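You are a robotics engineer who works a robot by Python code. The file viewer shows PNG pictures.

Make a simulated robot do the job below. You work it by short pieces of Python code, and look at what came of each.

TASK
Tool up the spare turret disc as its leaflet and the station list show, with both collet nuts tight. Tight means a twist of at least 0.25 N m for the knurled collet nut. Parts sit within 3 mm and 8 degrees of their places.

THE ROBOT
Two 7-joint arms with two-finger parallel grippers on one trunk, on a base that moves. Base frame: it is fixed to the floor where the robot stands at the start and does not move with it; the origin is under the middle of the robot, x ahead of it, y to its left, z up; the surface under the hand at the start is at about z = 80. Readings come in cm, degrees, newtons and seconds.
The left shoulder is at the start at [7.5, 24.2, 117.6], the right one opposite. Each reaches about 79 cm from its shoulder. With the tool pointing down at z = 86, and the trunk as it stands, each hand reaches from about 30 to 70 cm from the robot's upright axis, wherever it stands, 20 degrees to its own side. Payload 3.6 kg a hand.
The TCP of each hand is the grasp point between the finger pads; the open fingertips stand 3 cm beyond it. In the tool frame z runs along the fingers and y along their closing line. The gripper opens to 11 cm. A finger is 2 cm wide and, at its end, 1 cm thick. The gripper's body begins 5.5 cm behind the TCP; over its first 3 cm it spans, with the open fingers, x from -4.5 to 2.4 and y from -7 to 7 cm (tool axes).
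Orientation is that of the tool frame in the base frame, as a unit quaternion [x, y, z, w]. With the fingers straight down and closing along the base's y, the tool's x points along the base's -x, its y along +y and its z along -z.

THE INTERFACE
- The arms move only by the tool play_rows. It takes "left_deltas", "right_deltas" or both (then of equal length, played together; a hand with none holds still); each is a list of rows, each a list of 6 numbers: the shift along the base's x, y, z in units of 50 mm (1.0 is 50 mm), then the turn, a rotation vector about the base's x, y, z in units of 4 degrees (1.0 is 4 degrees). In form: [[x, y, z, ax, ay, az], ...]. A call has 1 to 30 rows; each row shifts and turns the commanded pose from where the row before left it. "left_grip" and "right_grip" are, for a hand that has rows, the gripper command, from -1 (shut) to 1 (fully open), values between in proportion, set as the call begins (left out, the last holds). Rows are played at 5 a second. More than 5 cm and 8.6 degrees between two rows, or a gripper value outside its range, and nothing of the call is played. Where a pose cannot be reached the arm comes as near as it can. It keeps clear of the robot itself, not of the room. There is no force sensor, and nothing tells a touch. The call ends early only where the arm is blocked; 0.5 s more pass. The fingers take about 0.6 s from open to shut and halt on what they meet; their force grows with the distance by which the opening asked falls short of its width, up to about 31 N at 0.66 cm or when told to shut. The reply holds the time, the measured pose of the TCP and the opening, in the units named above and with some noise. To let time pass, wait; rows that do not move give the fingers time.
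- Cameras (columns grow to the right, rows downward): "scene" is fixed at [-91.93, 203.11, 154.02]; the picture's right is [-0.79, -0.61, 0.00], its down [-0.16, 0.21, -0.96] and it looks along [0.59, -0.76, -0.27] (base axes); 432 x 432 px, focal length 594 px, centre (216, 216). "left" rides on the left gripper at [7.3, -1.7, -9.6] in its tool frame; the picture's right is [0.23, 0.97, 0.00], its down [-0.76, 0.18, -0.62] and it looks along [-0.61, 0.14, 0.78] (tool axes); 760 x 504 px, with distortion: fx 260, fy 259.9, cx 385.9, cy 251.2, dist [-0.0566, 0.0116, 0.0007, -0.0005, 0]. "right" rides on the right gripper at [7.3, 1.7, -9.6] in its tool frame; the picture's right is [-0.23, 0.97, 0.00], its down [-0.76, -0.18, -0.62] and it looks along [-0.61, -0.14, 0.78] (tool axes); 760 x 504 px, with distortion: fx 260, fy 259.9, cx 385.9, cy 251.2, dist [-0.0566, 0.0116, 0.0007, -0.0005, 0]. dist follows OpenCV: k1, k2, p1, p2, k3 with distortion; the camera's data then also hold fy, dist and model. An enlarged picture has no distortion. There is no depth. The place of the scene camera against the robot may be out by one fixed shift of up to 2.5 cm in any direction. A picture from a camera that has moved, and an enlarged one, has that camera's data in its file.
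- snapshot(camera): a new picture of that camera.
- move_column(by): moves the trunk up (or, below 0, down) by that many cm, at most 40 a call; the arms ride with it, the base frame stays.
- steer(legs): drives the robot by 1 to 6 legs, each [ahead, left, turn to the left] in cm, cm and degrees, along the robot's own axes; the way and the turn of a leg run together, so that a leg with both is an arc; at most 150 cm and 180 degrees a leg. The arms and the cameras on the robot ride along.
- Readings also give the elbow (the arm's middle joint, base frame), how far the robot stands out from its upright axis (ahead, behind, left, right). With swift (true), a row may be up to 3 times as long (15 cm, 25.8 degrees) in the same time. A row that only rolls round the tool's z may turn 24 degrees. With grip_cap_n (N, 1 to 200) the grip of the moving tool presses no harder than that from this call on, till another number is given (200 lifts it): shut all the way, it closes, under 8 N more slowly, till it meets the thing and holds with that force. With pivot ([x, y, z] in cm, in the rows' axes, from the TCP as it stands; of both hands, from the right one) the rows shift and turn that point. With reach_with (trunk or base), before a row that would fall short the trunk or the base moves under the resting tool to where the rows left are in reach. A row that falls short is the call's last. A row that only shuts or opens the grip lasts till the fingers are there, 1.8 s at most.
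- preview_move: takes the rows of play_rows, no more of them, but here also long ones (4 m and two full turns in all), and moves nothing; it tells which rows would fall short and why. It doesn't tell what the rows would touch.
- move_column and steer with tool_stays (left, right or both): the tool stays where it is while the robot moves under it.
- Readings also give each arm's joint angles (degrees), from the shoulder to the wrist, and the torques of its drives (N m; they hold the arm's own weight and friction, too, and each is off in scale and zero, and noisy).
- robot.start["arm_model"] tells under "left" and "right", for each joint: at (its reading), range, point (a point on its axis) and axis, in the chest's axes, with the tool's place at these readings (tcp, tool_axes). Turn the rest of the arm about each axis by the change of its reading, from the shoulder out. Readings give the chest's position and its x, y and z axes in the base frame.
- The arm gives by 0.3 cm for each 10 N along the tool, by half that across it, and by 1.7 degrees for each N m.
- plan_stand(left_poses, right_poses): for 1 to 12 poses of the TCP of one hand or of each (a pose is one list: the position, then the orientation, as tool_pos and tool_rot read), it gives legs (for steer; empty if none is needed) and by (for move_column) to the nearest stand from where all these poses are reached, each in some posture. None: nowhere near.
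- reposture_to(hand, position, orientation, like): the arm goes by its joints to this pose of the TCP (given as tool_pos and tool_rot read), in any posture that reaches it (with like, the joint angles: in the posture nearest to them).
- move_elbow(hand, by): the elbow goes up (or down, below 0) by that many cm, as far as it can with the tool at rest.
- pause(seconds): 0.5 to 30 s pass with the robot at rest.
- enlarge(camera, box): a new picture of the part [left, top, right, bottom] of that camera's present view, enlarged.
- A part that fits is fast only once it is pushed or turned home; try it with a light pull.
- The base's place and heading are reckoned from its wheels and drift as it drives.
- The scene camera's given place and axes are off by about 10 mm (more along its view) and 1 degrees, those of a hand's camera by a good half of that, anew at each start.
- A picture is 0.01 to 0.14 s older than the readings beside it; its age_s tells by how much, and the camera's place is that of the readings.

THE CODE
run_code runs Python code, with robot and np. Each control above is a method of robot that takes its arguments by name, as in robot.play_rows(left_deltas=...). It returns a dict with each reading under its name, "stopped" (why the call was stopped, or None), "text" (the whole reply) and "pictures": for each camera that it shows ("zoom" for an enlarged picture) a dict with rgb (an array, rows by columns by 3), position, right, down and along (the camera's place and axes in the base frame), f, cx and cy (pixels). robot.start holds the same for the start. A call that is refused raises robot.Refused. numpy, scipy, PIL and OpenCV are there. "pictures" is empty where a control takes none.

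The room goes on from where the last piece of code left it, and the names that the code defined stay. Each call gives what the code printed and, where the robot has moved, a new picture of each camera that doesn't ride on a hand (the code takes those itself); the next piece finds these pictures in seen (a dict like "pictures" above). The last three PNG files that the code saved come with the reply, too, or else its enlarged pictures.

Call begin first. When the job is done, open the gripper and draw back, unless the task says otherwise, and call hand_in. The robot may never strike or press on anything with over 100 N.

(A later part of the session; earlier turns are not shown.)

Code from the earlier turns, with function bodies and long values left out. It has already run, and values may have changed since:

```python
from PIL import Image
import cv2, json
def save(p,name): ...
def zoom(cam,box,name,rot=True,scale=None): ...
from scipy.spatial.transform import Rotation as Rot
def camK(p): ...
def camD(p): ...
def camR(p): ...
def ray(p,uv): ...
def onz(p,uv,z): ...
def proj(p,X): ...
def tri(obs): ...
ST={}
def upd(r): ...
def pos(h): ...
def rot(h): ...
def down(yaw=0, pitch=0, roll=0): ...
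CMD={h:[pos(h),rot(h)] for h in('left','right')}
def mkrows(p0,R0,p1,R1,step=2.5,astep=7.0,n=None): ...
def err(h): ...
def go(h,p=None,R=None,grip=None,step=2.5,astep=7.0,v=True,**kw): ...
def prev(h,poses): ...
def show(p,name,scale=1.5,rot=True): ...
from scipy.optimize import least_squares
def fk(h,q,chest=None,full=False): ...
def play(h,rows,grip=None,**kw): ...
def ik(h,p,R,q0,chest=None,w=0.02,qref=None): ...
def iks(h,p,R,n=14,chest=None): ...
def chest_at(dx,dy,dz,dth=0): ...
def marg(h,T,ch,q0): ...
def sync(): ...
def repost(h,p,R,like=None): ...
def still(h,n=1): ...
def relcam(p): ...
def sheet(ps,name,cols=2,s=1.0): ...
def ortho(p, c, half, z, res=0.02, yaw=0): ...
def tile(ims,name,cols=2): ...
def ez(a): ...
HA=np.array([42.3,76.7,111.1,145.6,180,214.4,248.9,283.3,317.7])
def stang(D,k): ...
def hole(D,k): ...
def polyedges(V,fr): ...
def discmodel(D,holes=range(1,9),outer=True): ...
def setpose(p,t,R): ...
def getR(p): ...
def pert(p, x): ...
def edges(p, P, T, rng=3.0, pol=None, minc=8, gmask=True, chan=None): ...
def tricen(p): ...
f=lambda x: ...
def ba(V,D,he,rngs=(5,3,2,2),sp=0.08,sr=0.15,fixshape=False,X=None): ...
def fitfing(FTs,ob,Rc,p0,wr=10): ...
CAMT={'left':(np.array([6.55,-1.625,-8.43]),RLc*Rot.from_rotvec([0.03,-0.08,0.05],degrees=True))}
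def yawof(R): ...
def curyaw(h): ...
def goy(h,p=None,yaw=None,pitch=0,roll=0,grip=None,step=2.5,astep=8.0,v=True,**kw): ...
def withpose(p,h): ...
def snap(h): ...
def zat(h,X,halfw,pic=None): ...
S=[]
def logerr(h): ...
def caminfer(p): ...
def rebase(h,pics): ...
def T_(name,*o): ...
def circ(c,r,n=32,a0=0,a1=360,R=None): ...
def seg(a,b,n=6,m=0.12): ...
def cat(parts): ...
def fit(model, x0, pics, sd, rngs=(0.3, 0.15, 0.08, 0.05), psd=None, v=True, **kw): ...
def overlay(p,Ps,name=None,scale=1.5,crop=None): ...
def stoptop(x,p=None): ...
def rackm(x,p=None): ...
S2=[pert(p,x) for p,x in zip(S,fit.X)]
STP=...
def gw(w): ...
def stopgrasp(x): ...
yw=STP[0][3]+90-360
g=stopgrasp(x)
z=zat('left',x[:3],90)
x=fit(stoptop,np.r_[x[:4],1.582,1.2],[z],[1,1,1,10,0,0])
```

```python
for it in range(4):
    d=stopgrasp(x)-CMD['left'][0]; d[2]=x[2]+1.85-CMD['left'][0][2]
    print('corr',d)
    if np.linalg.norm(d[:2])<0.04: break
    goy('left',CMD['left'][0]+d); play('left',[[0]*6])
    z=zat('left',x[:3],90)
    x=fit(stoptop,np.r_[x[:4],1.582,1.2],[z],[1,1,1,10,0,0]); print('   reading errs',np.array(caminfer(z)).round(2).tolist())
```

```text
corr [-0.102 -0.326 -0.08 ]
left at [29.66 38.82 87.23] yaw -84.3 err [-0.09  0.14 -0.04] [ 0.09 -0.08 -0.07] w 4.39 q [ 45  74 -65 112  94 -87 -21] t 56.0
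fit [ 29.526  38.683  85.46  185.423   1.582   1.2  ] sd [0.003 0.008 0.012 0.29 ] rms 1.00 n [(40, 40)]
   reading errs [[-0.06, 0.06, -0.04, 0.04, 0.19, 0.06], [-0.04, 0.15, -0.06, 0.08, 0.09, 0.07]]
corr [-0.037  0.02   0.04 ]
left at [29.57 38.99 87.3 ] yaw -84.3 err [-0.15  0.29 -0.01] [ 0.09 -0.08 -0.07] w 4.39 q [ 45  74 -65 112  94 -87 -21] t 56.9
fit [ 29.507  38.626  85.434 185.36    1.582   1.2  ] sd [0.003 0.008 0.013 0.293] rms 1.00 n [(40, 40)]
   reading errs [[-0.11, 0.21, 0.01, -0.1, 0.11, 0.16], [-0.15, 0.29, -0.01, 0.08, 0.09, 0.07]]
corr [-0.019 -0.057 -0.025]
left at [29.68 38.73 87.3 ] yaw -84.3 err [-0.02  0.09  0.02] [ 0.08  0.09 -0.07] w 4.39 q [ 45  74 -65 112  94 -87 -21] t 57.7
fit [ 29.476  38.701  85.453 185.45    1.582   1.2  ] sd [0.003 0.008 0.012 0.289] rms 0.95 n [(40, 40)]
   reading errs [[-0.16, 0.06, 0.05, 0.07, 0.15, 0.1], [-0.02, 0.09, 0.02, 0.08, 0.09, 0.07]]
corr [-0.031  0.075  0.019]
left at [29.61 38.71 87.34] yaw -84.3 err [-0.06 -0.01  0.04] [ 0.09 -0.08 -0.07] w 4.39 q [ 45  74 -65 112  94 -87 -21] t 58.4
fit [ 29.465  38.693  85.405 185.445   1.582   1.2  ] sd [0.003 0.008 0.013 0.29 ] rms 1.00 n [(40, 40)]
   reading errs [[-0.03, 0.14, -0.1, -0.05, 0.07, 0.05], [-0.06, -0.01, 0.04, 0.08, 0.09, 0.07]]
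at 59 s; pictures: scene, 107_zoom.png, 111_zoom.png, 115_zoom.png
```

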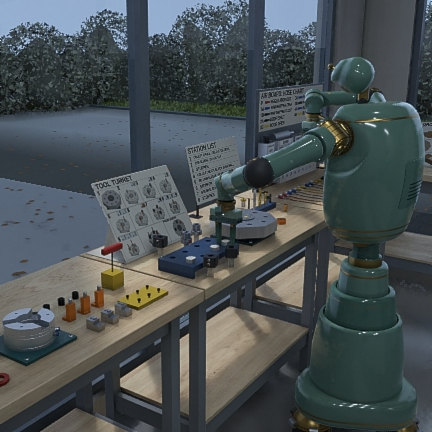

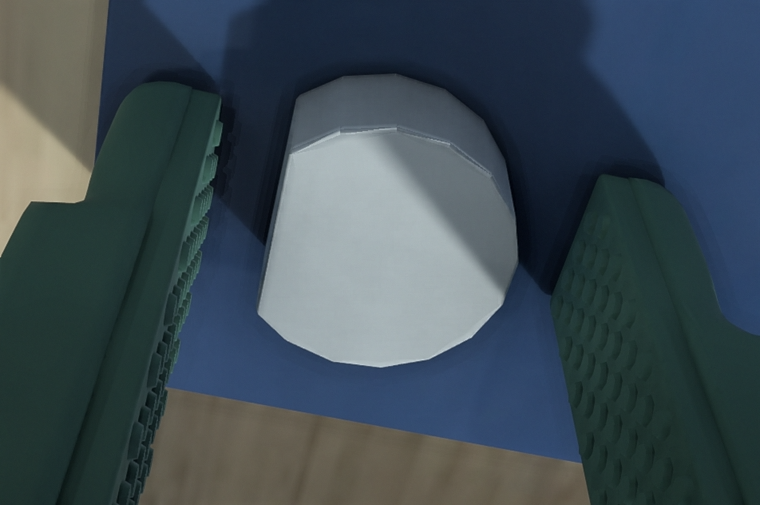

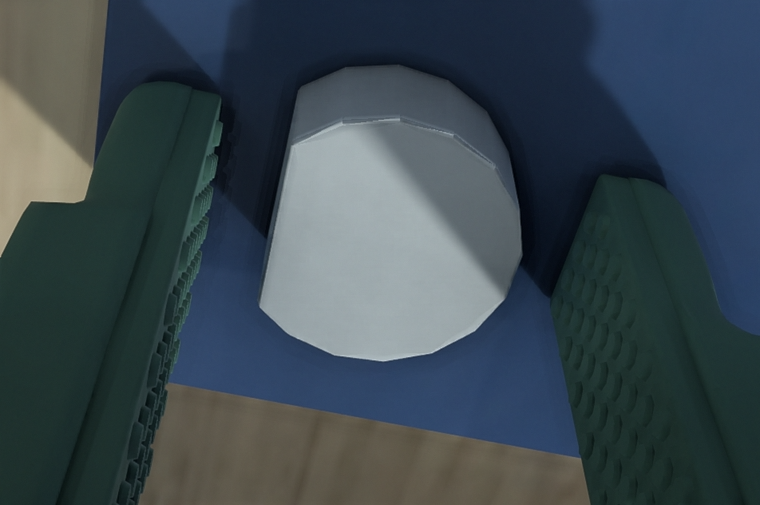

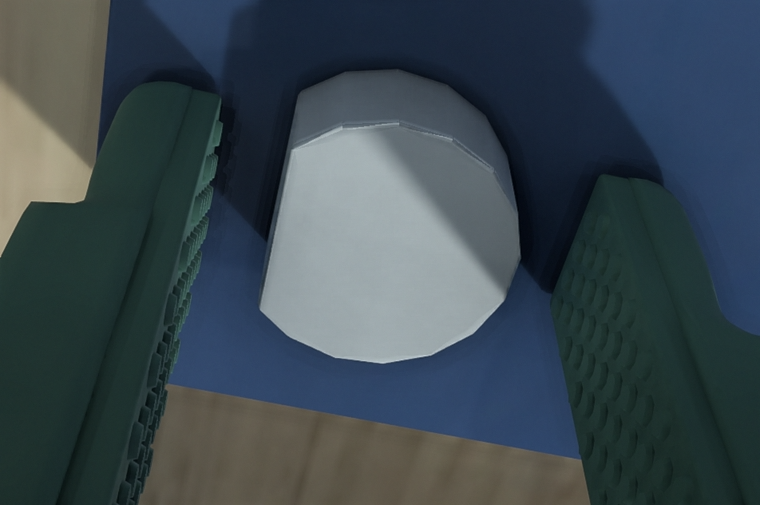

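```python
def grip(h,g,n=1,**kw):
    r=play(h,[[0]*6]*n,grip=g,**kw); print('grip',ST[h+'_width'],'err',np.round(err(h)[0],2)); return r
grip('left',-1,grip_cap_n=12); grip('left',-1,n=2,grip_cap_n=200)
goy('left',CMD['left'][0]+[0,0,6],step=1.0)
def toolpic(p):
    return setpose(p,CAMT[p['hand']][0],CAMT[p['hand']][1])
def tw(h,v): return CMD[h][0]+CMD[h][1].apply(v)
z=zat('left',tw('left',[0,0,2.8]),75)
xs=fit(stoptop,np.r_[tw('left',[0,-0.19,1.9]),curyaw('left')+270,1.582,1.2],[z],[1,1,1,10,0,0]); print('rel',CMD['left'][1].inv().apply(xs[:3]-CMD['left'][0]),xs[3]-curyaw('left'))
overlay(z,[stoptop(xs)[0]],'a.png')
zoom('scene',[190,205,240,255],'b.png',rot=False,scale=2);
```

```text
grip 2.69 err [-0.03  0.03  0.03]
grip 2.66 err [ 0.03  0.13 -0.05]
left at [29.53 38.95 93.27] yaw -84.3 err [-0.14  0.23 -0.03] [ 0.08  0.09 -0.07] w 2.66 q [ 51  78 -62 118 104 -95 -17] t 62.3
fit [ 29.509  38.719  91.549 185.705   1.582   1.2  ] sd [ 0.009  0.012  0.02  10.   ] rms 1.19 n [(23, 40)]
rel [ 0.015 -0.156  1.754] 269.96336943969044
at 62 s; pictures: scene, a.png, b.png
```

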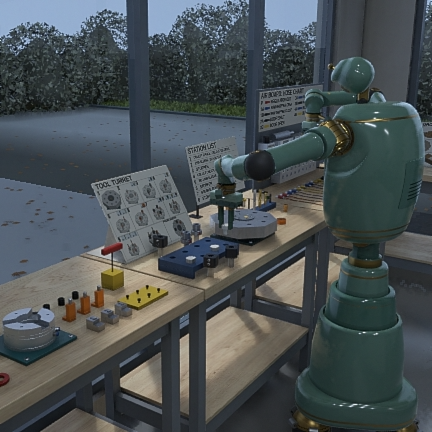

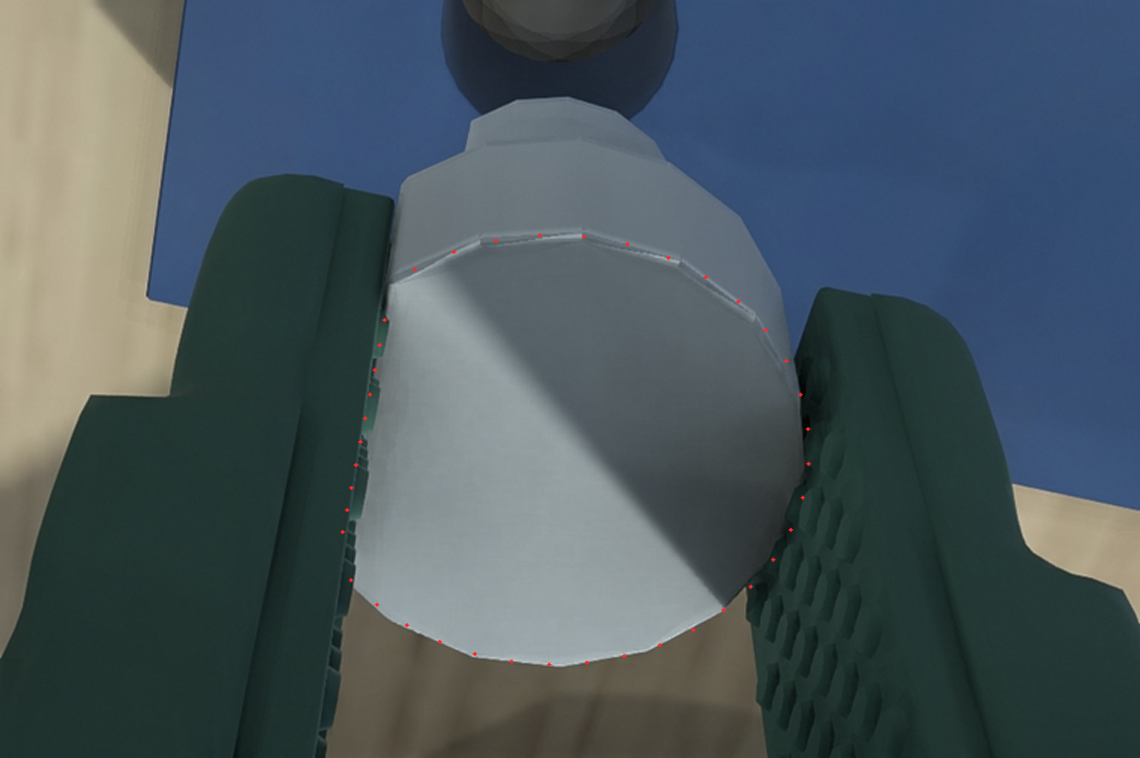

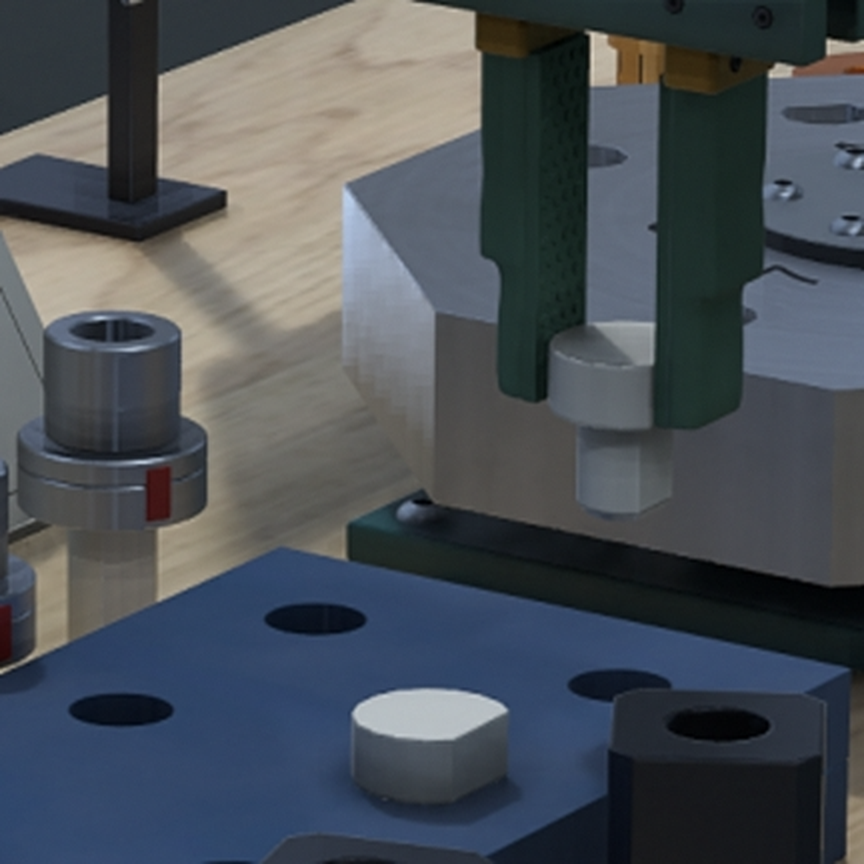

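```python
DS=np.array([9.238,12.507,1.057])
DP=np.array([38.07,15.88,87.34,4.9,0,0])   # x y z yaw tiltx tilty
FREE=set(range(1,9))
def dR(x): return Rot.from_rotvec([x[4],x[5],0],degrees=True)*Rot.from_euler('z',x[3],degrees=True)
def dpt(x,k,z=0): return np.array(x[:3])+dR(x).apply(DS[0]*ez(180+45*(k-1))+[0,0,z])
def dang(x,k): return x[3]+180+45*(k-1)
def discm(x,p=None):
    P,T,I=discmodel(np.r_[0,0,0,0,DS],sorted(FREE)); R=dR(x)
    return R.apply(P)+x[:3],R.apply(T),np.where(I>0,-1,0)
def locdisc(h,k=None,x0=None,v=True,rngs=(0.4,0.2,0.1,0.06)):
    x0=DP if x0 is None else x0
    p=snap(h); pics=[p]
    if k: pics.append(zat(h,dpt(x0,k),130,p))
    x=fit(discm,x0,pics,[1,1,0.5,1,0.4,0.4],rngs=rngs,v=v)
    return x,pics
def tiny(): Image.fromarray(np.zeros((8,8,3),np.uint8)).save('t.png')
HOLD={'ax':np.array([0.01,-0.17]),'tip':5.2,'ang':270.}
def tiptool(): return np.r_[HOLD['ax'],HOLD['tip']]
k=3; yw=dang(DP,k)-HOLD['ang']
goy('left',CMD['left'][0]*[1,1,0]+[0,0,99])
goy('left',dpt(DP,k)*[1,1,0]+[0,0,99]-down(yw).apply(tiptool())*[1,1,0],yw)
goy('left',dpt(DP,k,1.2)-down(yw).apply(tiptool()),step=1.5); play('left',[[0]*6])
xd,pics=locdisc('left',k)
print('hole in tool',CMD['left'][1].inv().apply(dpt(xd,k)-CMD['left'][0]))
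overlay(pics[0],[discm(xd)[0]],'a.png'); overlay(pics[1],[discm(xd)[0],circ(tw('left',tiptool()),1.0,40)[0]],'b.png')
```

```text
left at [29.54 38.79 98.99] yaw -84.3 err [-0.13  0.07 -0.01] [-0.01  0.16  0.01] w 2.66 q [  57   81  -58  121  114 -105  -12] t 63.4
left at [38.81  6.82 99.03] yaw 4.9 err [-0.04 -0.03  0.03] [ 0.12 -0.11 -0.09] w 2.66 q [  83   23  -84   97  115 -114  116] t 66.8
left at [38.82  7.07 93.86] yaw 4.9 err [-0.03  0.22  0.12] [ 0.11  0.   -0.09] w 2.66 q [  76   22  -83   94  107 -110  111] t 68.1
fit [38.048 15.694 87.287  4.903 -0.292 -0.074] sd [0.003 0.002 0.004 0.017 0.026 0.03 ] rms 0.73 n [(154, 216), (28, 216)]
hole in tool [ 0.047 -0.353  6.406]
at 68 s; pictures: scene, a.png, b.png
```

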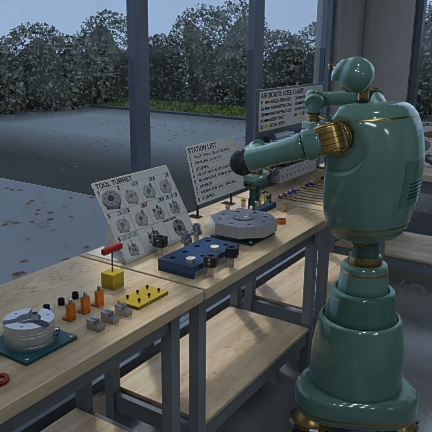

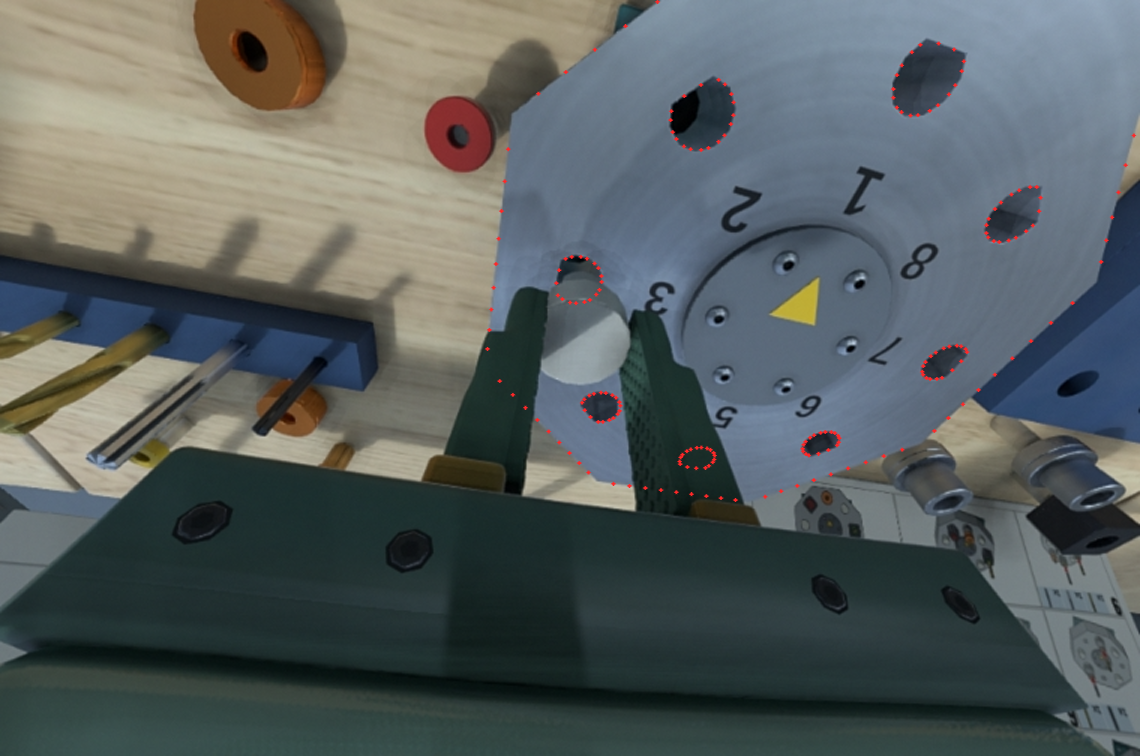

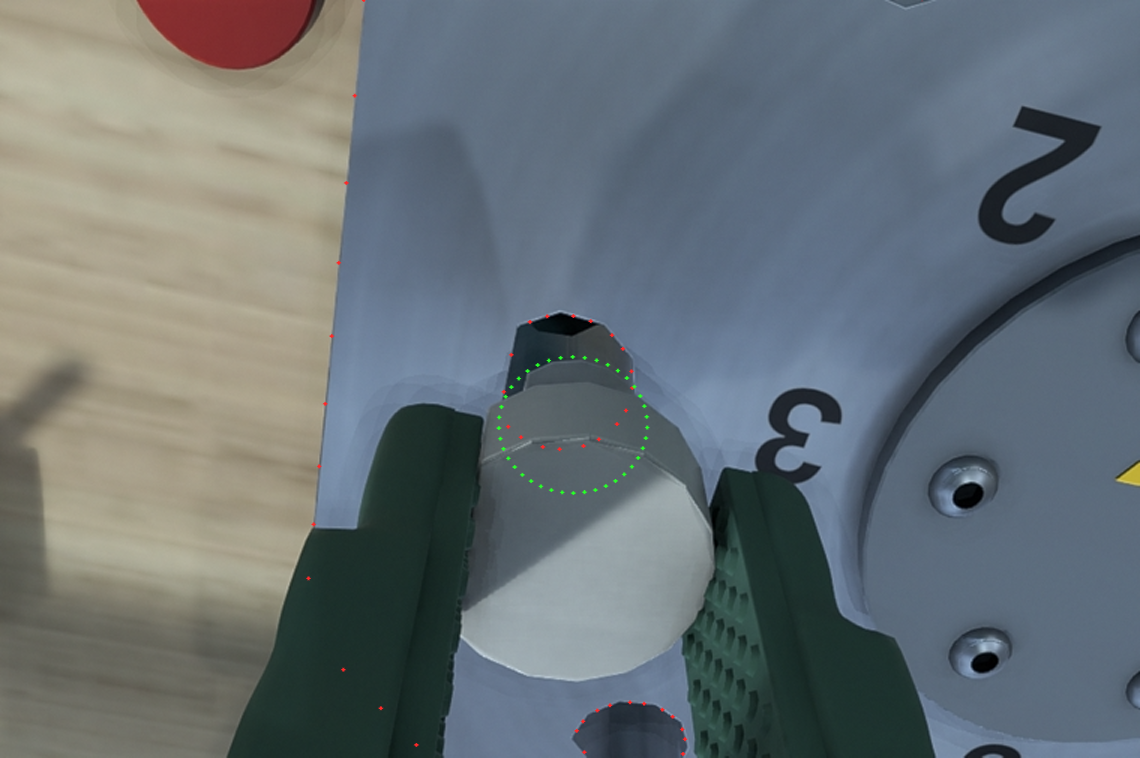

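```python
def meas(h,k,x0=None,zoomed=False):
    x,pics=locdisc(h,k if zoomed else None,x0,v=False,rngs=(0.35,0.15,0.1))
    meas.pics=pics; return x
def tipw(h): return tw(h,tiptool())
def servo(h,k,hz,xd,tol=0.035,n=5,zoff=0,off=(0,0,0)):
    for i in range(n):
        d=dpt(xd,k,hz+zoff)+off-tipw(h)
        if i and np.linalg.norm(d[:2])<tol and abs(d[2])<0.1: break
        go(h,CMD[h][0]+d,step=1.0,v=False); xd=meas(h,k,xd)
        print('  servo left over',np.round(dpt(xd,k,hz+zoff)+off-tipw(h),3),'yaw',round((dang(xd,k)-HOLD['ang']-curyaw(h)+180)%360-180,2),'tilt',xd[4:].round(2))
    return xd
def descend(h,k,xd,zs,zoff=0,maxlag=0.22,corr=True,off=(0,0,0)):
    z0=xd[2]; zt=dpt(xd,k,zoff)[2]
    for hz in zs:
        d=dpt(xd,k,zoff)+off-tipw(h); d[2]=zt+hz-tipw(h)[2]
        if not corr: d[:2]=0
        d[:2]=np.clip(d[:2],-.12,.12)
        go(h,CMD[h][0]+d,step=0.5,v=False); xd=meas(h,k,xd); e=tipw(h)-dpt(xd,k,zoff)-off
        print('  cmd %.2f tip-hole'%hz,np.round(e,2),'lag %.2f'%(e[2]-hz),'read err',np.round(err(h)[0],2),'w',ST[h+'_width'])
        if e[2]-hz>maxlag: print('  held up'); break
    return xd
xd=servo('left',3,0.3,xd)
xd=descend('left',3,xd,[0.0,-0.3,-0.7,-1.2,-1.6,-1.9])
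z=zat('left',tipw('left'),90); show(z,'a.png',1,rot=False)
```

```text
servo left over [ 0.018 -0.059  0.024] yaw -0.03 tilt [-0.19 -0.05]
  servo left over [-0.068  0.024 -0.027] yaw -0.03 tilt [-0.19 -0.11]
  servo left over [ 0.084  0.017 -0.058] yaw -0.0 tilt [-0.2  -0.05]
  servo left over [0.029 0.011 0.103] yaw -0.03 tilt [-0.21 -0.06]
  servo left over [-0.081 -0.017 -0.053] yaw -0.01 tilt [-0.19 -0.08]
  cmd 0.00 tip-hole [-0.   -0.04  0.03] lag 0.03 read err [0.01 0.14 0.03] w 2.66
  cmd -0.30 tip-hole [-0.02  0.02 -0.34] lag -0.04 read err [-0.07  0.03 -0.  ] w 2.66
  cmd -0.70 tip-hole [-0.02  0.   -0.72] lag -0.02 read err [0.11 0.28 0.05] w 2.66
  cmd -1.20 tip-hole [-0.01 -0.01 -1.19] lag 0.01 read err [-0.    0.15  0.15] w 2.66
  cmd -1.60 tip-hole [-0.02  0.02 -1.69] lag -0.09 read err [0.03 0.16 0.06] w 2.66
  cmd -1.90 tip-hole [-0.01  0.01 -2.03] lag -0.13 read err [ 0.07  0.32 -0.11] w 2.66
at 74 s; pictures: scene, a.png
```

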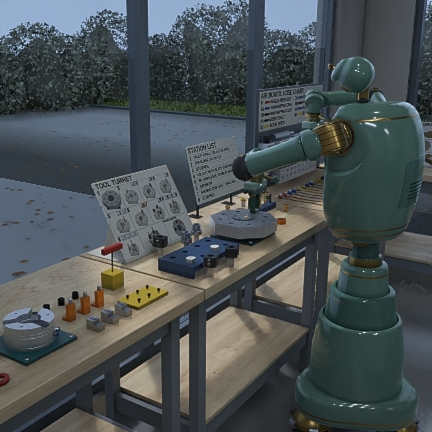

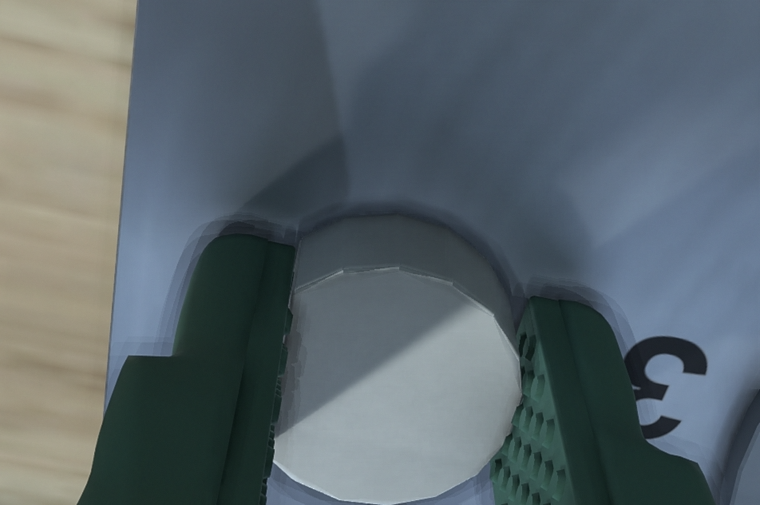

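```python
xd=descend('left',3,xd,[-2.2,-2.4],maxlag=0.3)
def stopz(h):
    z=zat(h,tw(h,[0,0,2.8]),75)
    xs=fit(stoptop,np.r_[tw(h,[0,-0.17,1.8]),curyaw(h)+270,1.582,1.2],[z],[1,1,1,10,0,0],v=False)
    xq=meas(h,3,xd); print('stopper top in tool',CMD[h][1].inv().apply(xs[:3]-CMD[h][0]),'above disc',xs[2]-dpt(xq,k)[2]); return z
stopz('left')
goy('left',CMD['left'][0]+[0,0,0.3]); stopz('left')
grip('left',-1,n=2,grip_cap_n=4)
goy('left',CMD['left'][0]+[0,0,0.4]); z=stopz('left'); show(z,'a.png',1,rot=False)
```

```text
cmd -2.20 tip-hole [-0.01  0.01 -2.03] lag 0.17 read err [0.06 0.34 0.05] w 2.66
  cmd -2.40 tip-hole [ 0.    0.   -2.03] lag 0.37 read err [0.07 0.34 0.25] w 2.66
  held up
stopper top in tool [-0.042 -0.173  1.807] above disc 1.3662579444778515
left at [38.95  6.94 90.51] yaw 4.9 err [ 0.06  0.33 -0.04] [ 0.22  0.12 -0.09] w 2.66 q [  72   21  -84   91  102 -107  108] t 75.4
stopper top in tool [-0.04  -0.176  1.804] above disc 1.372801664692247
grip 2.71 err [ 0.06  0.32 -0.04]
left at [38.98  6.78 90.97] yaw 4.9 err [0.09 0.17 0.02] [ 0.22  0.24 -0.09] w 2.71 q [  72   21  -84   92  102 -107  109] t 76.5
stopper top in tool [-0.041 -0.173  1.807] above disc 1.6637681099333008
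at 76 s; pictures: scene, a.png
```

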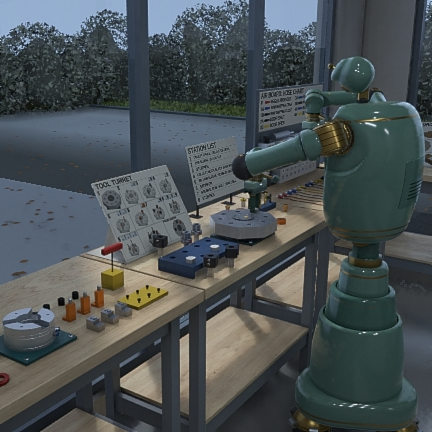

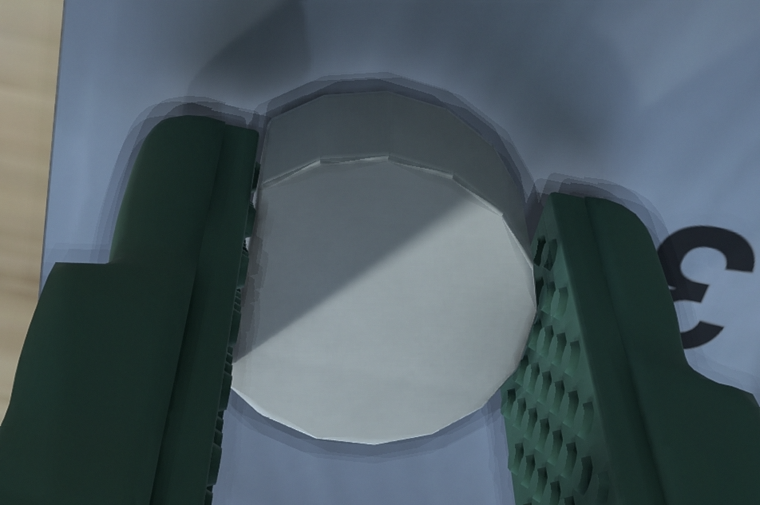

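```python
grip('left',-1,n=1,grip_cap_n=200)
xd=meas('left',3,xd); xd=descend('left',3,xd,[-2.0,-2.15],maxlag=0.3)
grip('left',gw(4.2),n=2); goy('left',CMD['left'][0]*[1,1,0]+[0,0,97])
FREE.discard(3)
def pickstop(i):
    h='left'; x=STP[i].copy(); x[4:]=1.582,1.2; g=stopgrasp(x); yw=x[3]+90-360
    goy(h,[g[0],g[1],98],yw,grip=gw(4.4))
    for dz in(5.0,2.6,1.87,1.87):
        g=stopgrasp(x); goy(h,g+[0,0,dz],x[3]+90-360,step=1.5,v=False); play(h,[[0]*6])
        z=zat(h,x[:3],90); x=fit(stoptop,x,[z],[1,1,0.3,10,0,0],rngs=(0.45,0.2,0.08,0.05),v=False)
        rel=CMD[h][1].inv().apply(stopgrasp(x)-CMD[h][0]); print(x,'rel',rel)
    assert np.linalg.norm(rel[:2])<0.15 and abs(rel[2]-1.87)<0.15
    grip(h,-1,grip_cap_n=12); grip(h,-1,n=2,grip_cap_n=200)
    goy(h,CMD[h][0]+[0,0,4],step=1.0,v=False); goy(h,CMD[h][0]*[1,1,0]+[0,0,98.5])
    z=zat(h,tw(h,[0,0,2.8]),75)
    xs=fit(stoptop,np.r_[tw(h,[0,-0.17,1.85]),curyaw(h)+270,1.582,1.2],[z],[1,1,1,10,0,0]); rel=CMD[h][1].inv().apply(xs[:3]-CMD[h][0]); print('in hand',rel)
    HOLD.update(ax=rel[:2],tip=rel[2]+3.4,ang=270.)
    overlay(z,[stoptop(xs)[0],circ(tw(h,tiptool()-[0,0,0.2]),1.0,40)[0]],'a.png',1)
def hover(h,k,yw,hz=1.2,zoff=0,safe=99,pitch=0):
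    R=down(yw,pitch); P=dpt(DP,k,hz+zoff)-R.apply(tiptool())
    if CMD[h][0][2]<safe-0.6: goy(h,CMD[h][0]*[1,1,0]+[0,0,safe],v=False,pitch=pitch)
    goy(h,[P[0],P[1],max(safe,P[2])],yw,pitch=pitch)
    goy(h,P,step=1.5,v=False,pitch=pitch); play(h,[[0]*6])
    xd,pics=locdisc(h,k); print('hole-tip',dpt(xd,k,zoff)-tipw(h))
    overlay(pics[0],[discm(xd)[0],circ(tipw(h),1.0,24)[0]],'b.png',1); return xd
pickstop(1)
xd=hover('left',8,dang(DP,8)-270-360)
```

```text
grip 2.65 err [0.07 0.19 0.06]
  cmd -2.00 tip-hole [-0.   -0.01 -1.92] lag 0.08 read err [-0.08  0.16 -0.  ] w 2.65
  cmd -2.15 tip-hole [-0.   -0.01 -2.03] lag 0.12 read err [-0.06  0.16  0.07] w 2.65
grip 4.13 err [0.11 0.08 0.07]
left at [39.13  6.72 96.9 ] yaw 4.9 err [ 0.23  0.11 -0.1 ] [ 0.11  0.12 -0.09] w 4.16 q [  79   22  -83   95  112 -113  114] t 80.1
left at [28.98 46.2  98.02] yaw -84.5 err [-0.02  0.17  0.02] [-0.08 -0.08  0.11] w 4.37 q [ 54  89 -61 113 113 -95 -31] t 83.9
[ 28.962  45.722  85.349 185.199   1.582   1.2  ] rel [-0.305  0.12   5.073]
[ 28.819  45.792  85.44  185.219   1.582   1.2  ] rel [ 0.082 -0.137  2.509]
[ 28.842  45.814  85.482 185.341   1.582   1.2  ] rel [0.02  0.025 1.828]
[ 28.828  45.809  85.448 185.448   1.582   1.2  ] rel [-0.003 -0.014  1.904]
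grip 2.72 err [ 0.05 -0.05  0.02]
grip 2.67 err [ 0.09 -0.04 -0.02]
left at [28.91 45.82 98.5 ] yaw -84.7 err [-0.12 -0.01  0.  ] [ 0.07  0.25 -0.07] w 2.67 q [ 53  88 -58 113 114 -96 -30] t 92.4
fit [ 28.818  46.001  96.75  185.349   1.582   1.2  ] sd [ 0.007  0.01   0.016 10.   ] rms 0.98 n [(22, 40)]
in hand [ 0.189 -0.196  1.75 ]
left at [30.99 21.51 98.79] yaw -130.1 err [-0.04 -0.05 -0.21] [ 0.2  -0.16  0.15] w 2.67 q [  66   51  -67  125  117 -124  -19] t 94.9
fit [38.005 15.695 87.197  4.694 -0.164  0.148] sd [0.002 0.003 0.004 0.018 0.032 0.03 ] rms 0.70 n [(128, 198), (27, 198)]
hole-tip [-0.043 -0.16  -1.342]
at 96 s; pictures: scene, a.png, b.png
```

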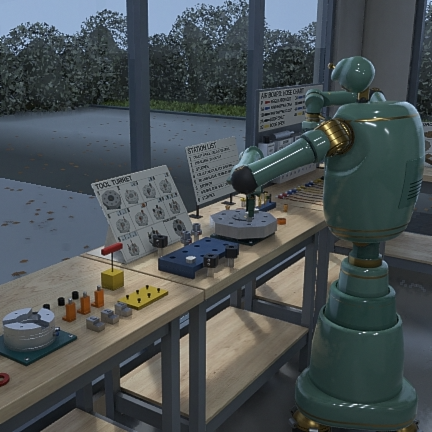

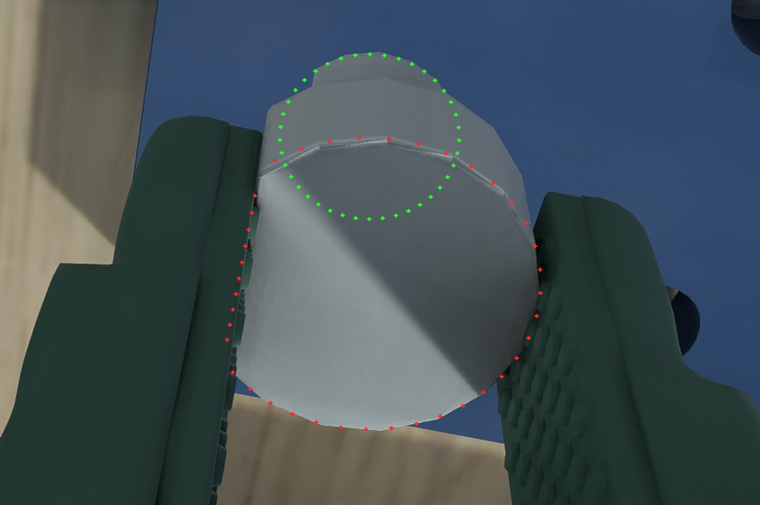

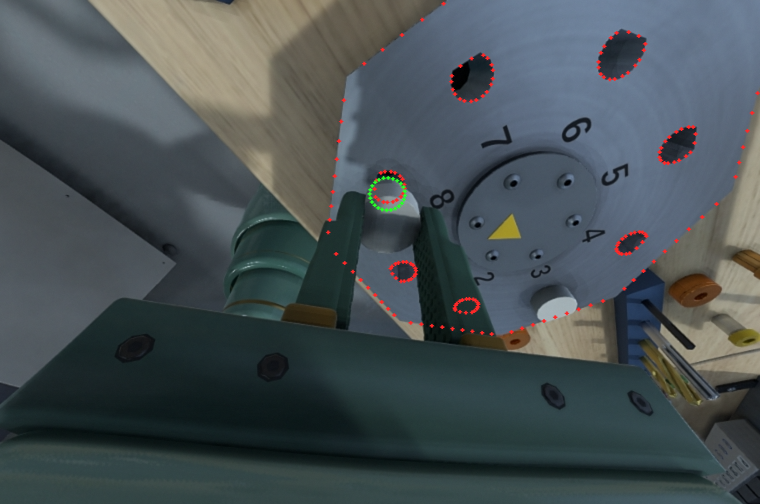

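```python
def putstop(k,xd):
    h='left'
    xd=servo(h,k,0.35,xd,tol=0.05,n=3)
    xd=descend(h,k,xd,[0.0,-0.3,-0.8,-1.4,-1.9,-2.2])
    e=tipw(h)-dpt(xd,k); assert e[2]<-1.9,e
    goy(h,CMD[h][0]+[0,0,0.1],v=False)
    grip(h,gw(4.2),n=2); goy(h,CMD[h][0]*[1,1,0]+[0,0,97]); FREE.discard(k)
putstop(8,xd)
pickstop(2)
xd=hover('left',6,dang(DP,6)-270-360)
```

```text
servo left over [-0.081  0.031  0.092] yaw -0.23 tilt [-0.23  0.08]
  servo left over [ 0.017 -0.008  0.037] yaw -0.24 tilt [-0.21  0.11]
  cmd 0.00 tip-hole [ 0.03  0.06 -0.05] lag -0.05 read err [0.3  0.04 0.  ] w 2.67
  cmd -0.30 tip-hole [ 0.03  0.06 -0.23] lag 0.07 read err [0.21 0.13 0.06] w 2.67
  cmd -0.80 tip-hole [ 0.02  0.05 -0.61] lag 0.19 read err [0.16 0.13 0.33] w 2.67
  cmd -1.40 tip-hole [ 0.02  0.06 -1.3 ] lag 0.10 read err [0.23 0.33 0.14] w 2.67
  cmd -1.90 tip-hole [ 0.02  0.06 -1.73] lag 0.17 read err [0.39 0.21 0.12] w 2.67
  cmd -2.20 tip-hole [ 0.02  0.05 -1.86] lag 0.34 read err [0.43 0.44 0.4 ] w 2.67
  held up
Traceback (most recent call last):
  File "code31", line 9, in <module>
    putstop(8,xd)
    ~~~~~~~^^^^^^
  File "code31", line 6, in putstop
    e=tipw(h)-dpt(xd,k); assert e[2]<-1.9,e
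                                ^^^^^^^^^
AssertionError: [ 0.024  0.052 -1.864]
at 102 s; pictures: scene
```

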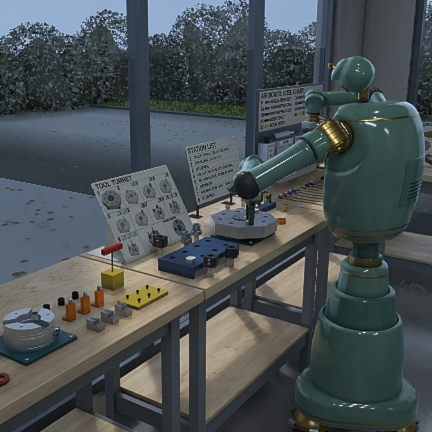

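```python
k=8
goy('left',CMD['left'][0]+[0.15,0.33,0.05]); xd=meas('left',8,DP); print(xd,tipw('left')-dpt(xd,8))
z=stopz('left'); show(z,'a.png',1,rot=False)
```

```text
left at [31.25 21.59 90.67] yaw -130.1 err [0.3  0.13 0.34] [ 0.4  -0.32  0.15] w 2.66 q [  53   49  -66  119   99 -115  -29] t 102.4
[37.932 15.697 87.038  4.597 -0.291  0.375] [ 0.028  0.051 -1.876]
stopper top in tool [ 0.084 -0.159  1.879] above disc 1.3966202831094279
at 102 s; pictures: scene, a.png
```

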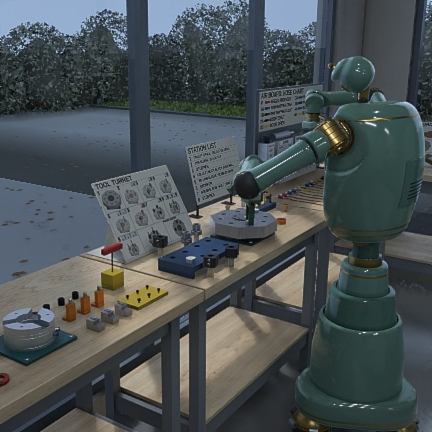

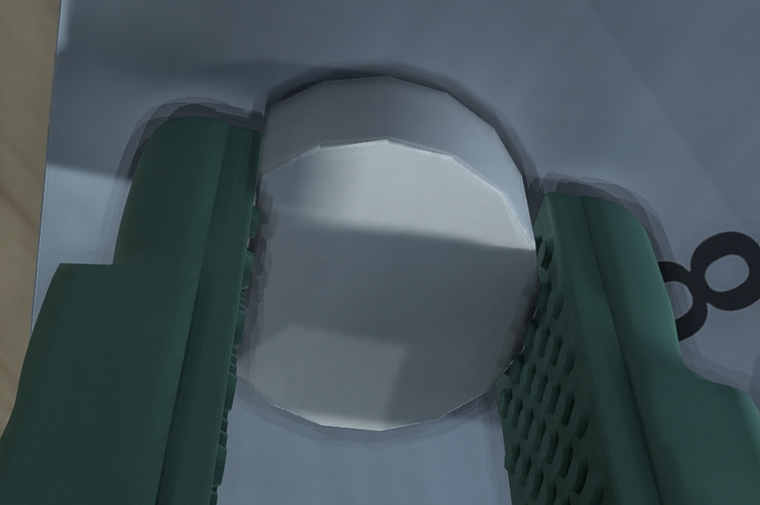

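```python
goy('left',CMD['left'][0]+[0.1,0,0.2],v=False)
grip('left',gw(4.2),n=2); goy('left',CMD['left'][0]*[1,1,0]+[0,0,97]); FREE.discard(8)
def descend(h,k,xd,zs,zoff=0,maxlag=0.25,off=(0,0,0),inside=-0.1):
    zt=dpt(xd,k,zoff)[2]; e=tipw(h)-dpt(xd,k,zoff)-off
    for hz in zs:
        d=dpt(xd,k,zoff)+off-tipw(h); d[2]=zt+hz-tipw(h)[2]
        d[:2]=np.clip(d[:2],-.1,.1)*(0.8 if e[2]>inside else 0)
        go(h,CMD[h][0]+d,step=0.5,v=False); xd=meas(h,k,xd); e=tipw(h)-dpt(xd,k,zoff)-off
        print('  cmd %.2f tip-hole'%hz,np.round(e,2),'lag %.2f'%(e[2]-hz),'read err',np.round(err(h)[0],2),'w',ST[h+'_width'])
        if e[2]-hz>maxlag: print('  held up'); break
    return xd
def stophand(x,p=None):
    c=np.array(x[:3]); y=x[3]
    return cat([circ(c,1.585,14,y-50,y+60),circ(c+[0,0,-1.38],1.585,14,y+120,y+220),circ(c+[0,0,-3.2],0.99,8,y+140,y+210)])
pickstop(2)
h='left'; z=zat(h,tw(h,[0,0,2.8]),75)
xs=fit(stophand,np.r_[tw(h,[HOLD['ax'][0],-0.17,1.85]),curyaw(h)],[z],[1,1,0.05,0],rngs=(0.15,0.08,0.05)); rel=CMD[h][1].inv().apply(xs[:3]-CMD[h][0]); print('in hand',rel)
overlay(z,[stophand(xs)[0]],'a.png',1)
HOLD.update(ax=np.array([rel[0],-0.175]),tip=rel[2]+3.4)
xd=hover('left',6,dang(DP,6)-270-360)
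```

```text
grip 4.19 err [-0.01  0.06  0.07]
left at [31.1  21.36 96.81] yaw -130.1 err [ 0.05 -0.1  -0.19] [ 0.1  -0.21  0.26] w 4.19 q [  63   51  -67  124  112 -121  -21] t 104.6
left at [27.85 60.66 97.85] yaw -84.7 err [ 0.06  0.25 -0.15] [-0.09  0.24 -0.17] w 4.37 q [ 48  93 -57  88 119 -89 -63] t 108.3
[ 27.672  60.226  85.337 185.658   1.582   1.2  ] rel [-0.167  0.055  5.044]
[ 27.586  60.281  85.372 185.427   1.582   1.2  ] rel [ 0.063 -0.08   2.565]
[ 27.576  60.295  85.331 185.22    1.582   1.2  ] rel [ 0.014 -0.009  1.911]
[ 27.576  60.306  85.283 184.975   1.582   1.2  ] rel [0.01  0.001 1.918]
grip 2.71 err [ 0.22 -0.03  0.25]
grip 2.65 err [ 0.14 -0.05  0.04]
left at [27.74 60.49 98.84] yaw -84.8 err [-0.03  0.18  0.34] [ 0.4   0.1  -0.11] w 2.65 q [ 46  94 -54  89 120 -90 -62] t 117.1
fit [ 27.577  60.422  96.765 185.237   1.582   1.2  ] sd [ 0.009  0.013  0.021 10.   ] rms 1.15 n [(23, 40)]
in hand [ 0.127 -0.177  1.735]
fit [ 27.539  60.502  96.863 -84.78 ] sd [0.006 0.008 0.013] rms 1.33 n [(25, 36)]
in hand [ 0.21  -0.208  1.637]
left at [43.68 22.67 99.07] yaw -220.1 err [-0.07 -0.28  0.07] [-0.15 -0.07  0.33] w 2.65 q [  67   38  -58   93  115 -130 -126] t 121.1
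fit [38.054 15.967 87.499  4.471  0.321 -0.051] sd [0.003 0.003 0.004 0.018 0.028 0.029] rms 0.67 n [(132, 180), (23, 180)]
hole-tip [ 0.037  0.042 -0.996]
at 123 s; pictures: scene, a.png, b.png
```

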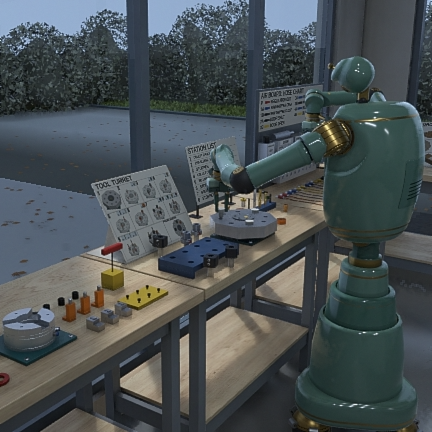

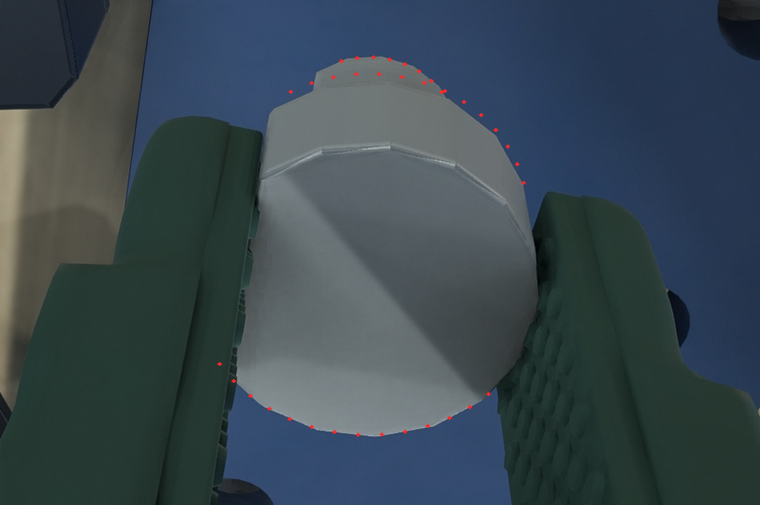

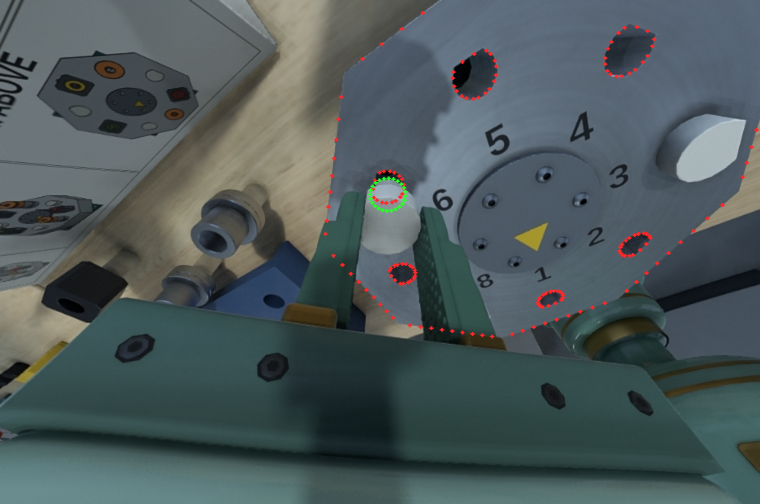

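```python
z=zat(h,tw(h,[0,0,2.8]),75)
m2=lambda x,p=None: cat([circ(x[:3],1.585,14,x[3]-30,x[3]+60),circ(np.array(x[:3])+[0,0,-3.2],0.99,8,x[3]+140,x[3]+210)])
xs=fit(m2,np.r_[tw(h,[0.03,-0.175,1.88]),curyaw(h)],[z],[1,1,0,0],rngs=(0.1,0.05)); rel=CMD[h][1].inv().apply(xs[:3]-CMD[h][0]); print('in hand',rel)
overlay(z,[stophand(xs)[0]],'a.png',1)
assert abs(rel[0]-0.03)<0.07
HOLD.update(ax=np.array([rel[0],-0.175]),tip=5.28)
goy(h,yaw=curyaw(h)-0.35,v=False); xd=meas(h,6,xd)
putstop(6,xd)
```

```text
fit [  43.867   23.052   91.697 -220.1  ] sd [0.004 0.007] rms 1.11 n [(15, 22)]
in hand [ 0.024 -0.157  1.88 ]
  servo left over [ 0.019 -0.064 -0.018] yaw 0.03 tilt [ 0.28 -0.07]
  servo left over [ 0.007 -0.062 -0.025] yaw 0.04 tilt [ 0.27 -0.07]
  servo left over [-0.002  0.077  0.041] yaw 0.02 tilt [ 0.26 -0.08]
  cmd 0.00 tip-hole [0.04 0.01 0.13] lag 0.13 read err [ 0.08 -0.   -0.01] w 2.65
  cmd -0.30 tip-hole [0.03 0.01 0.  ] lag 0.30 read err [0.02 0.   0.12] w 2.65
  held up
Traceback (most recent call last):
  File "code34", line 9, in <module>
    putstop(6,xd)
    ~~~~~~~^^^^^^
  File "code31", line 6, in putstop
    e=tipw(h)-dpt(xd,k); assert e[2]<-1.9,e
                                ^^^^^^^^^
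AssertionError: [0.026 0.014 0.005]
at 125 s; pictures: scene, a.png
```

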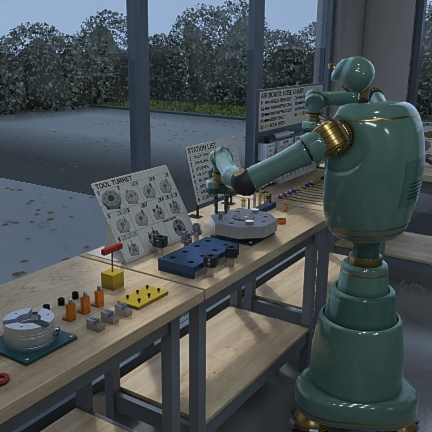

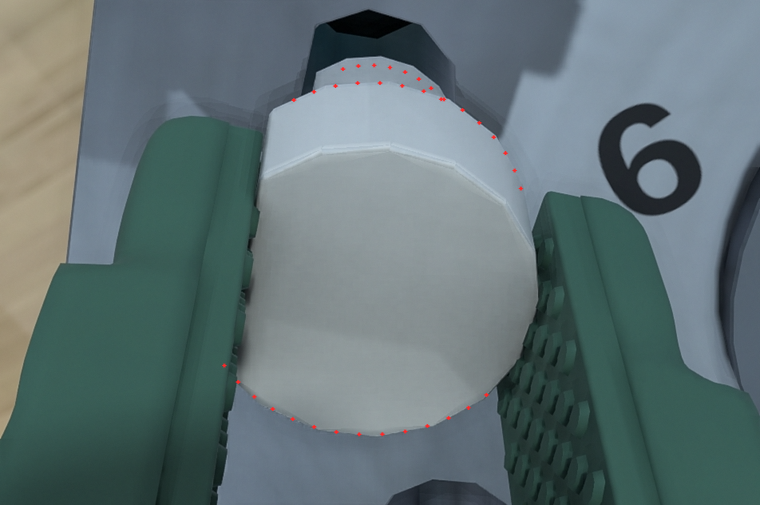

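```python
z=zat(h,tw(h,[0.5,-0.17,5.2]),63); xd=meas(h,6,DP)
V9=[dpt(xd,6)+1.08*ez(dang(xd,6)+a) for a in HA]
overlay(z,[np.array(polyedges(V9,(0,.25,.5,.75))[0]),circ(tipw(h),1.0,40)[0]],'a.png',1.5)
sc=seen['scene']; u,v=proj(sc,dpt(xd,6)); zoom('scene',[int(u)-20,int(v)-24,int(u)+20,int(v)+16],'b.png',rot=False,scale=1.5);
```

```text
at 125 s; pictures: a.png, b.png
```

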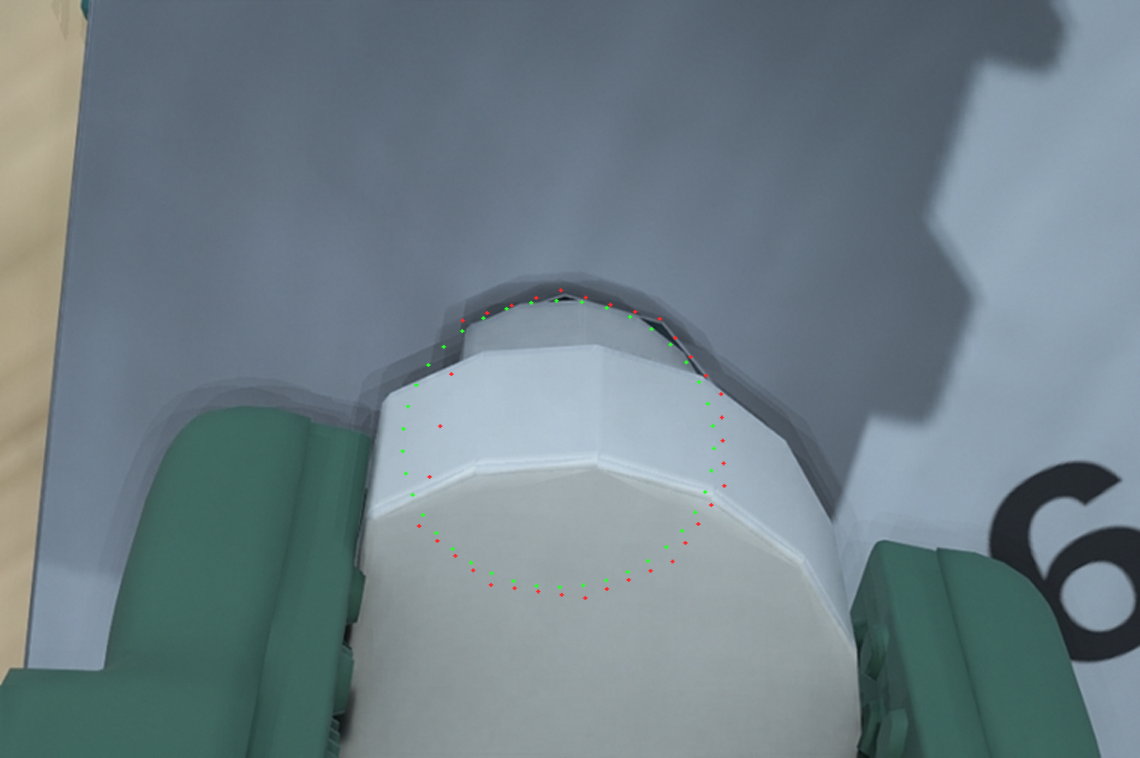

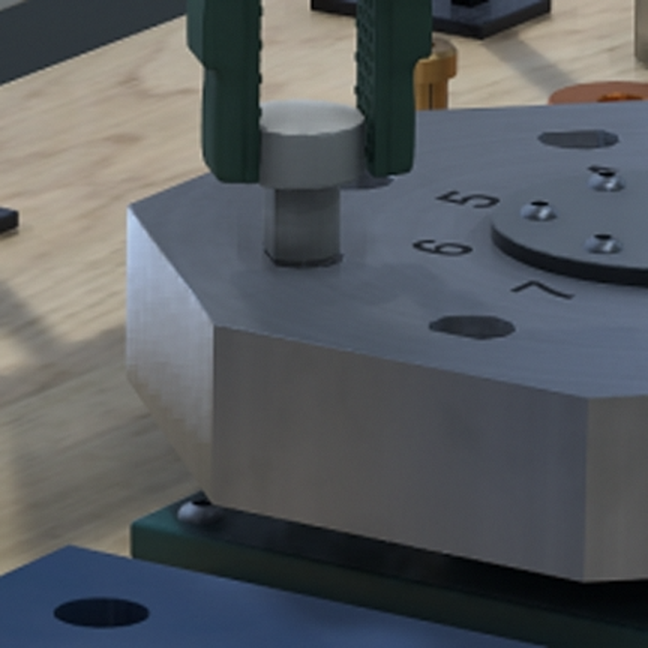

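```python
def wiggle(h,r0,r1,turns=2,n=8,dz=0):
    N=int(turns*n); pts=[np.zeros(3)]
    for i in range(1,N+1):
        r=r0+(r1-r0)*i/N; a=2*np.pi*i/n; pts.append(np.array([r*np.cos(a),r*np.sin(a),dz*i/N]))
    pts.append(np.array([0,0,dz]))
    return play(h,[list(map(float,np.r_[(b-a)/5,0,0,0])) for a,b in zip(pts[:-1],pts[1:])])
go(h,CMD[h][0]+[0,0,0.12]+CMD[h][1].apply([-0.05,0,0]),v=False); xd=meas(h,6,xd); print(tipw(h)-dpt(xd,6),xd[2])
if (tipw(h)-dpt(xd,6))[2]>-0.08:
    wiggle(h,0.03,0.09); xd=meas(h,6,xd); print(tipw(h)-dpt(xd,6),xd[2])
tiny()
```

```text
[-0.006  0.058 -0.031] 87.28406990592686
[-0.045  0.021 -0.163] 87.38103152830494
at 129 s; pictures: scene, t.png
```

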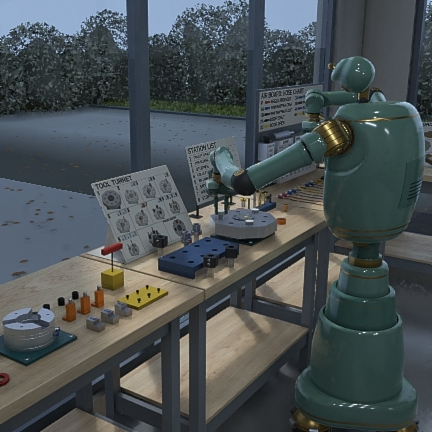

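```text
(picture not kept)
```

```python
xd[2]=87.45
xd=descend(h,6,xd,[-0.4,-0.9,-1.5,-1.9,-2.15],maxlag=0.3); k=6; z=stopz('left'); tiny()
```

```text
cmd -0.40 tip-hole [-0.04  0.02 -0.16] lag 0.24 read err [ 0.13 -0.16  0.15] w 2.65
  cmd -0.90 tip-hole [-0.04  0.04 -0.71] lag 0.19 read err [ 0.07 -0.04  0.07] w 2.65
  cmd -1.50 tip-hole [-0.05  0.04 -1.38] lag 0.12 read err [ 0.08 -0.1   0.06] w 2.65
  cmd -1.90 tip-hole [-0.06  0.04 -1.85] lag 0.05 read err [ 0.06 -0.16 -0.03] w 2.65
  cmd -2.15 tip-hole [-0.05  0.04 -2.08] lag 0.07 read err [ 0.16 -0.06 -0.08] w 2.65
stopper top in tool [ 0.069 -0.172  1.81 ] above disc 1.3852518309297608
at 132 s; pictures: scene, t.png
```

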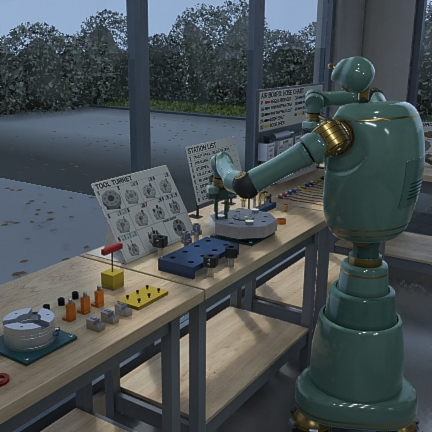

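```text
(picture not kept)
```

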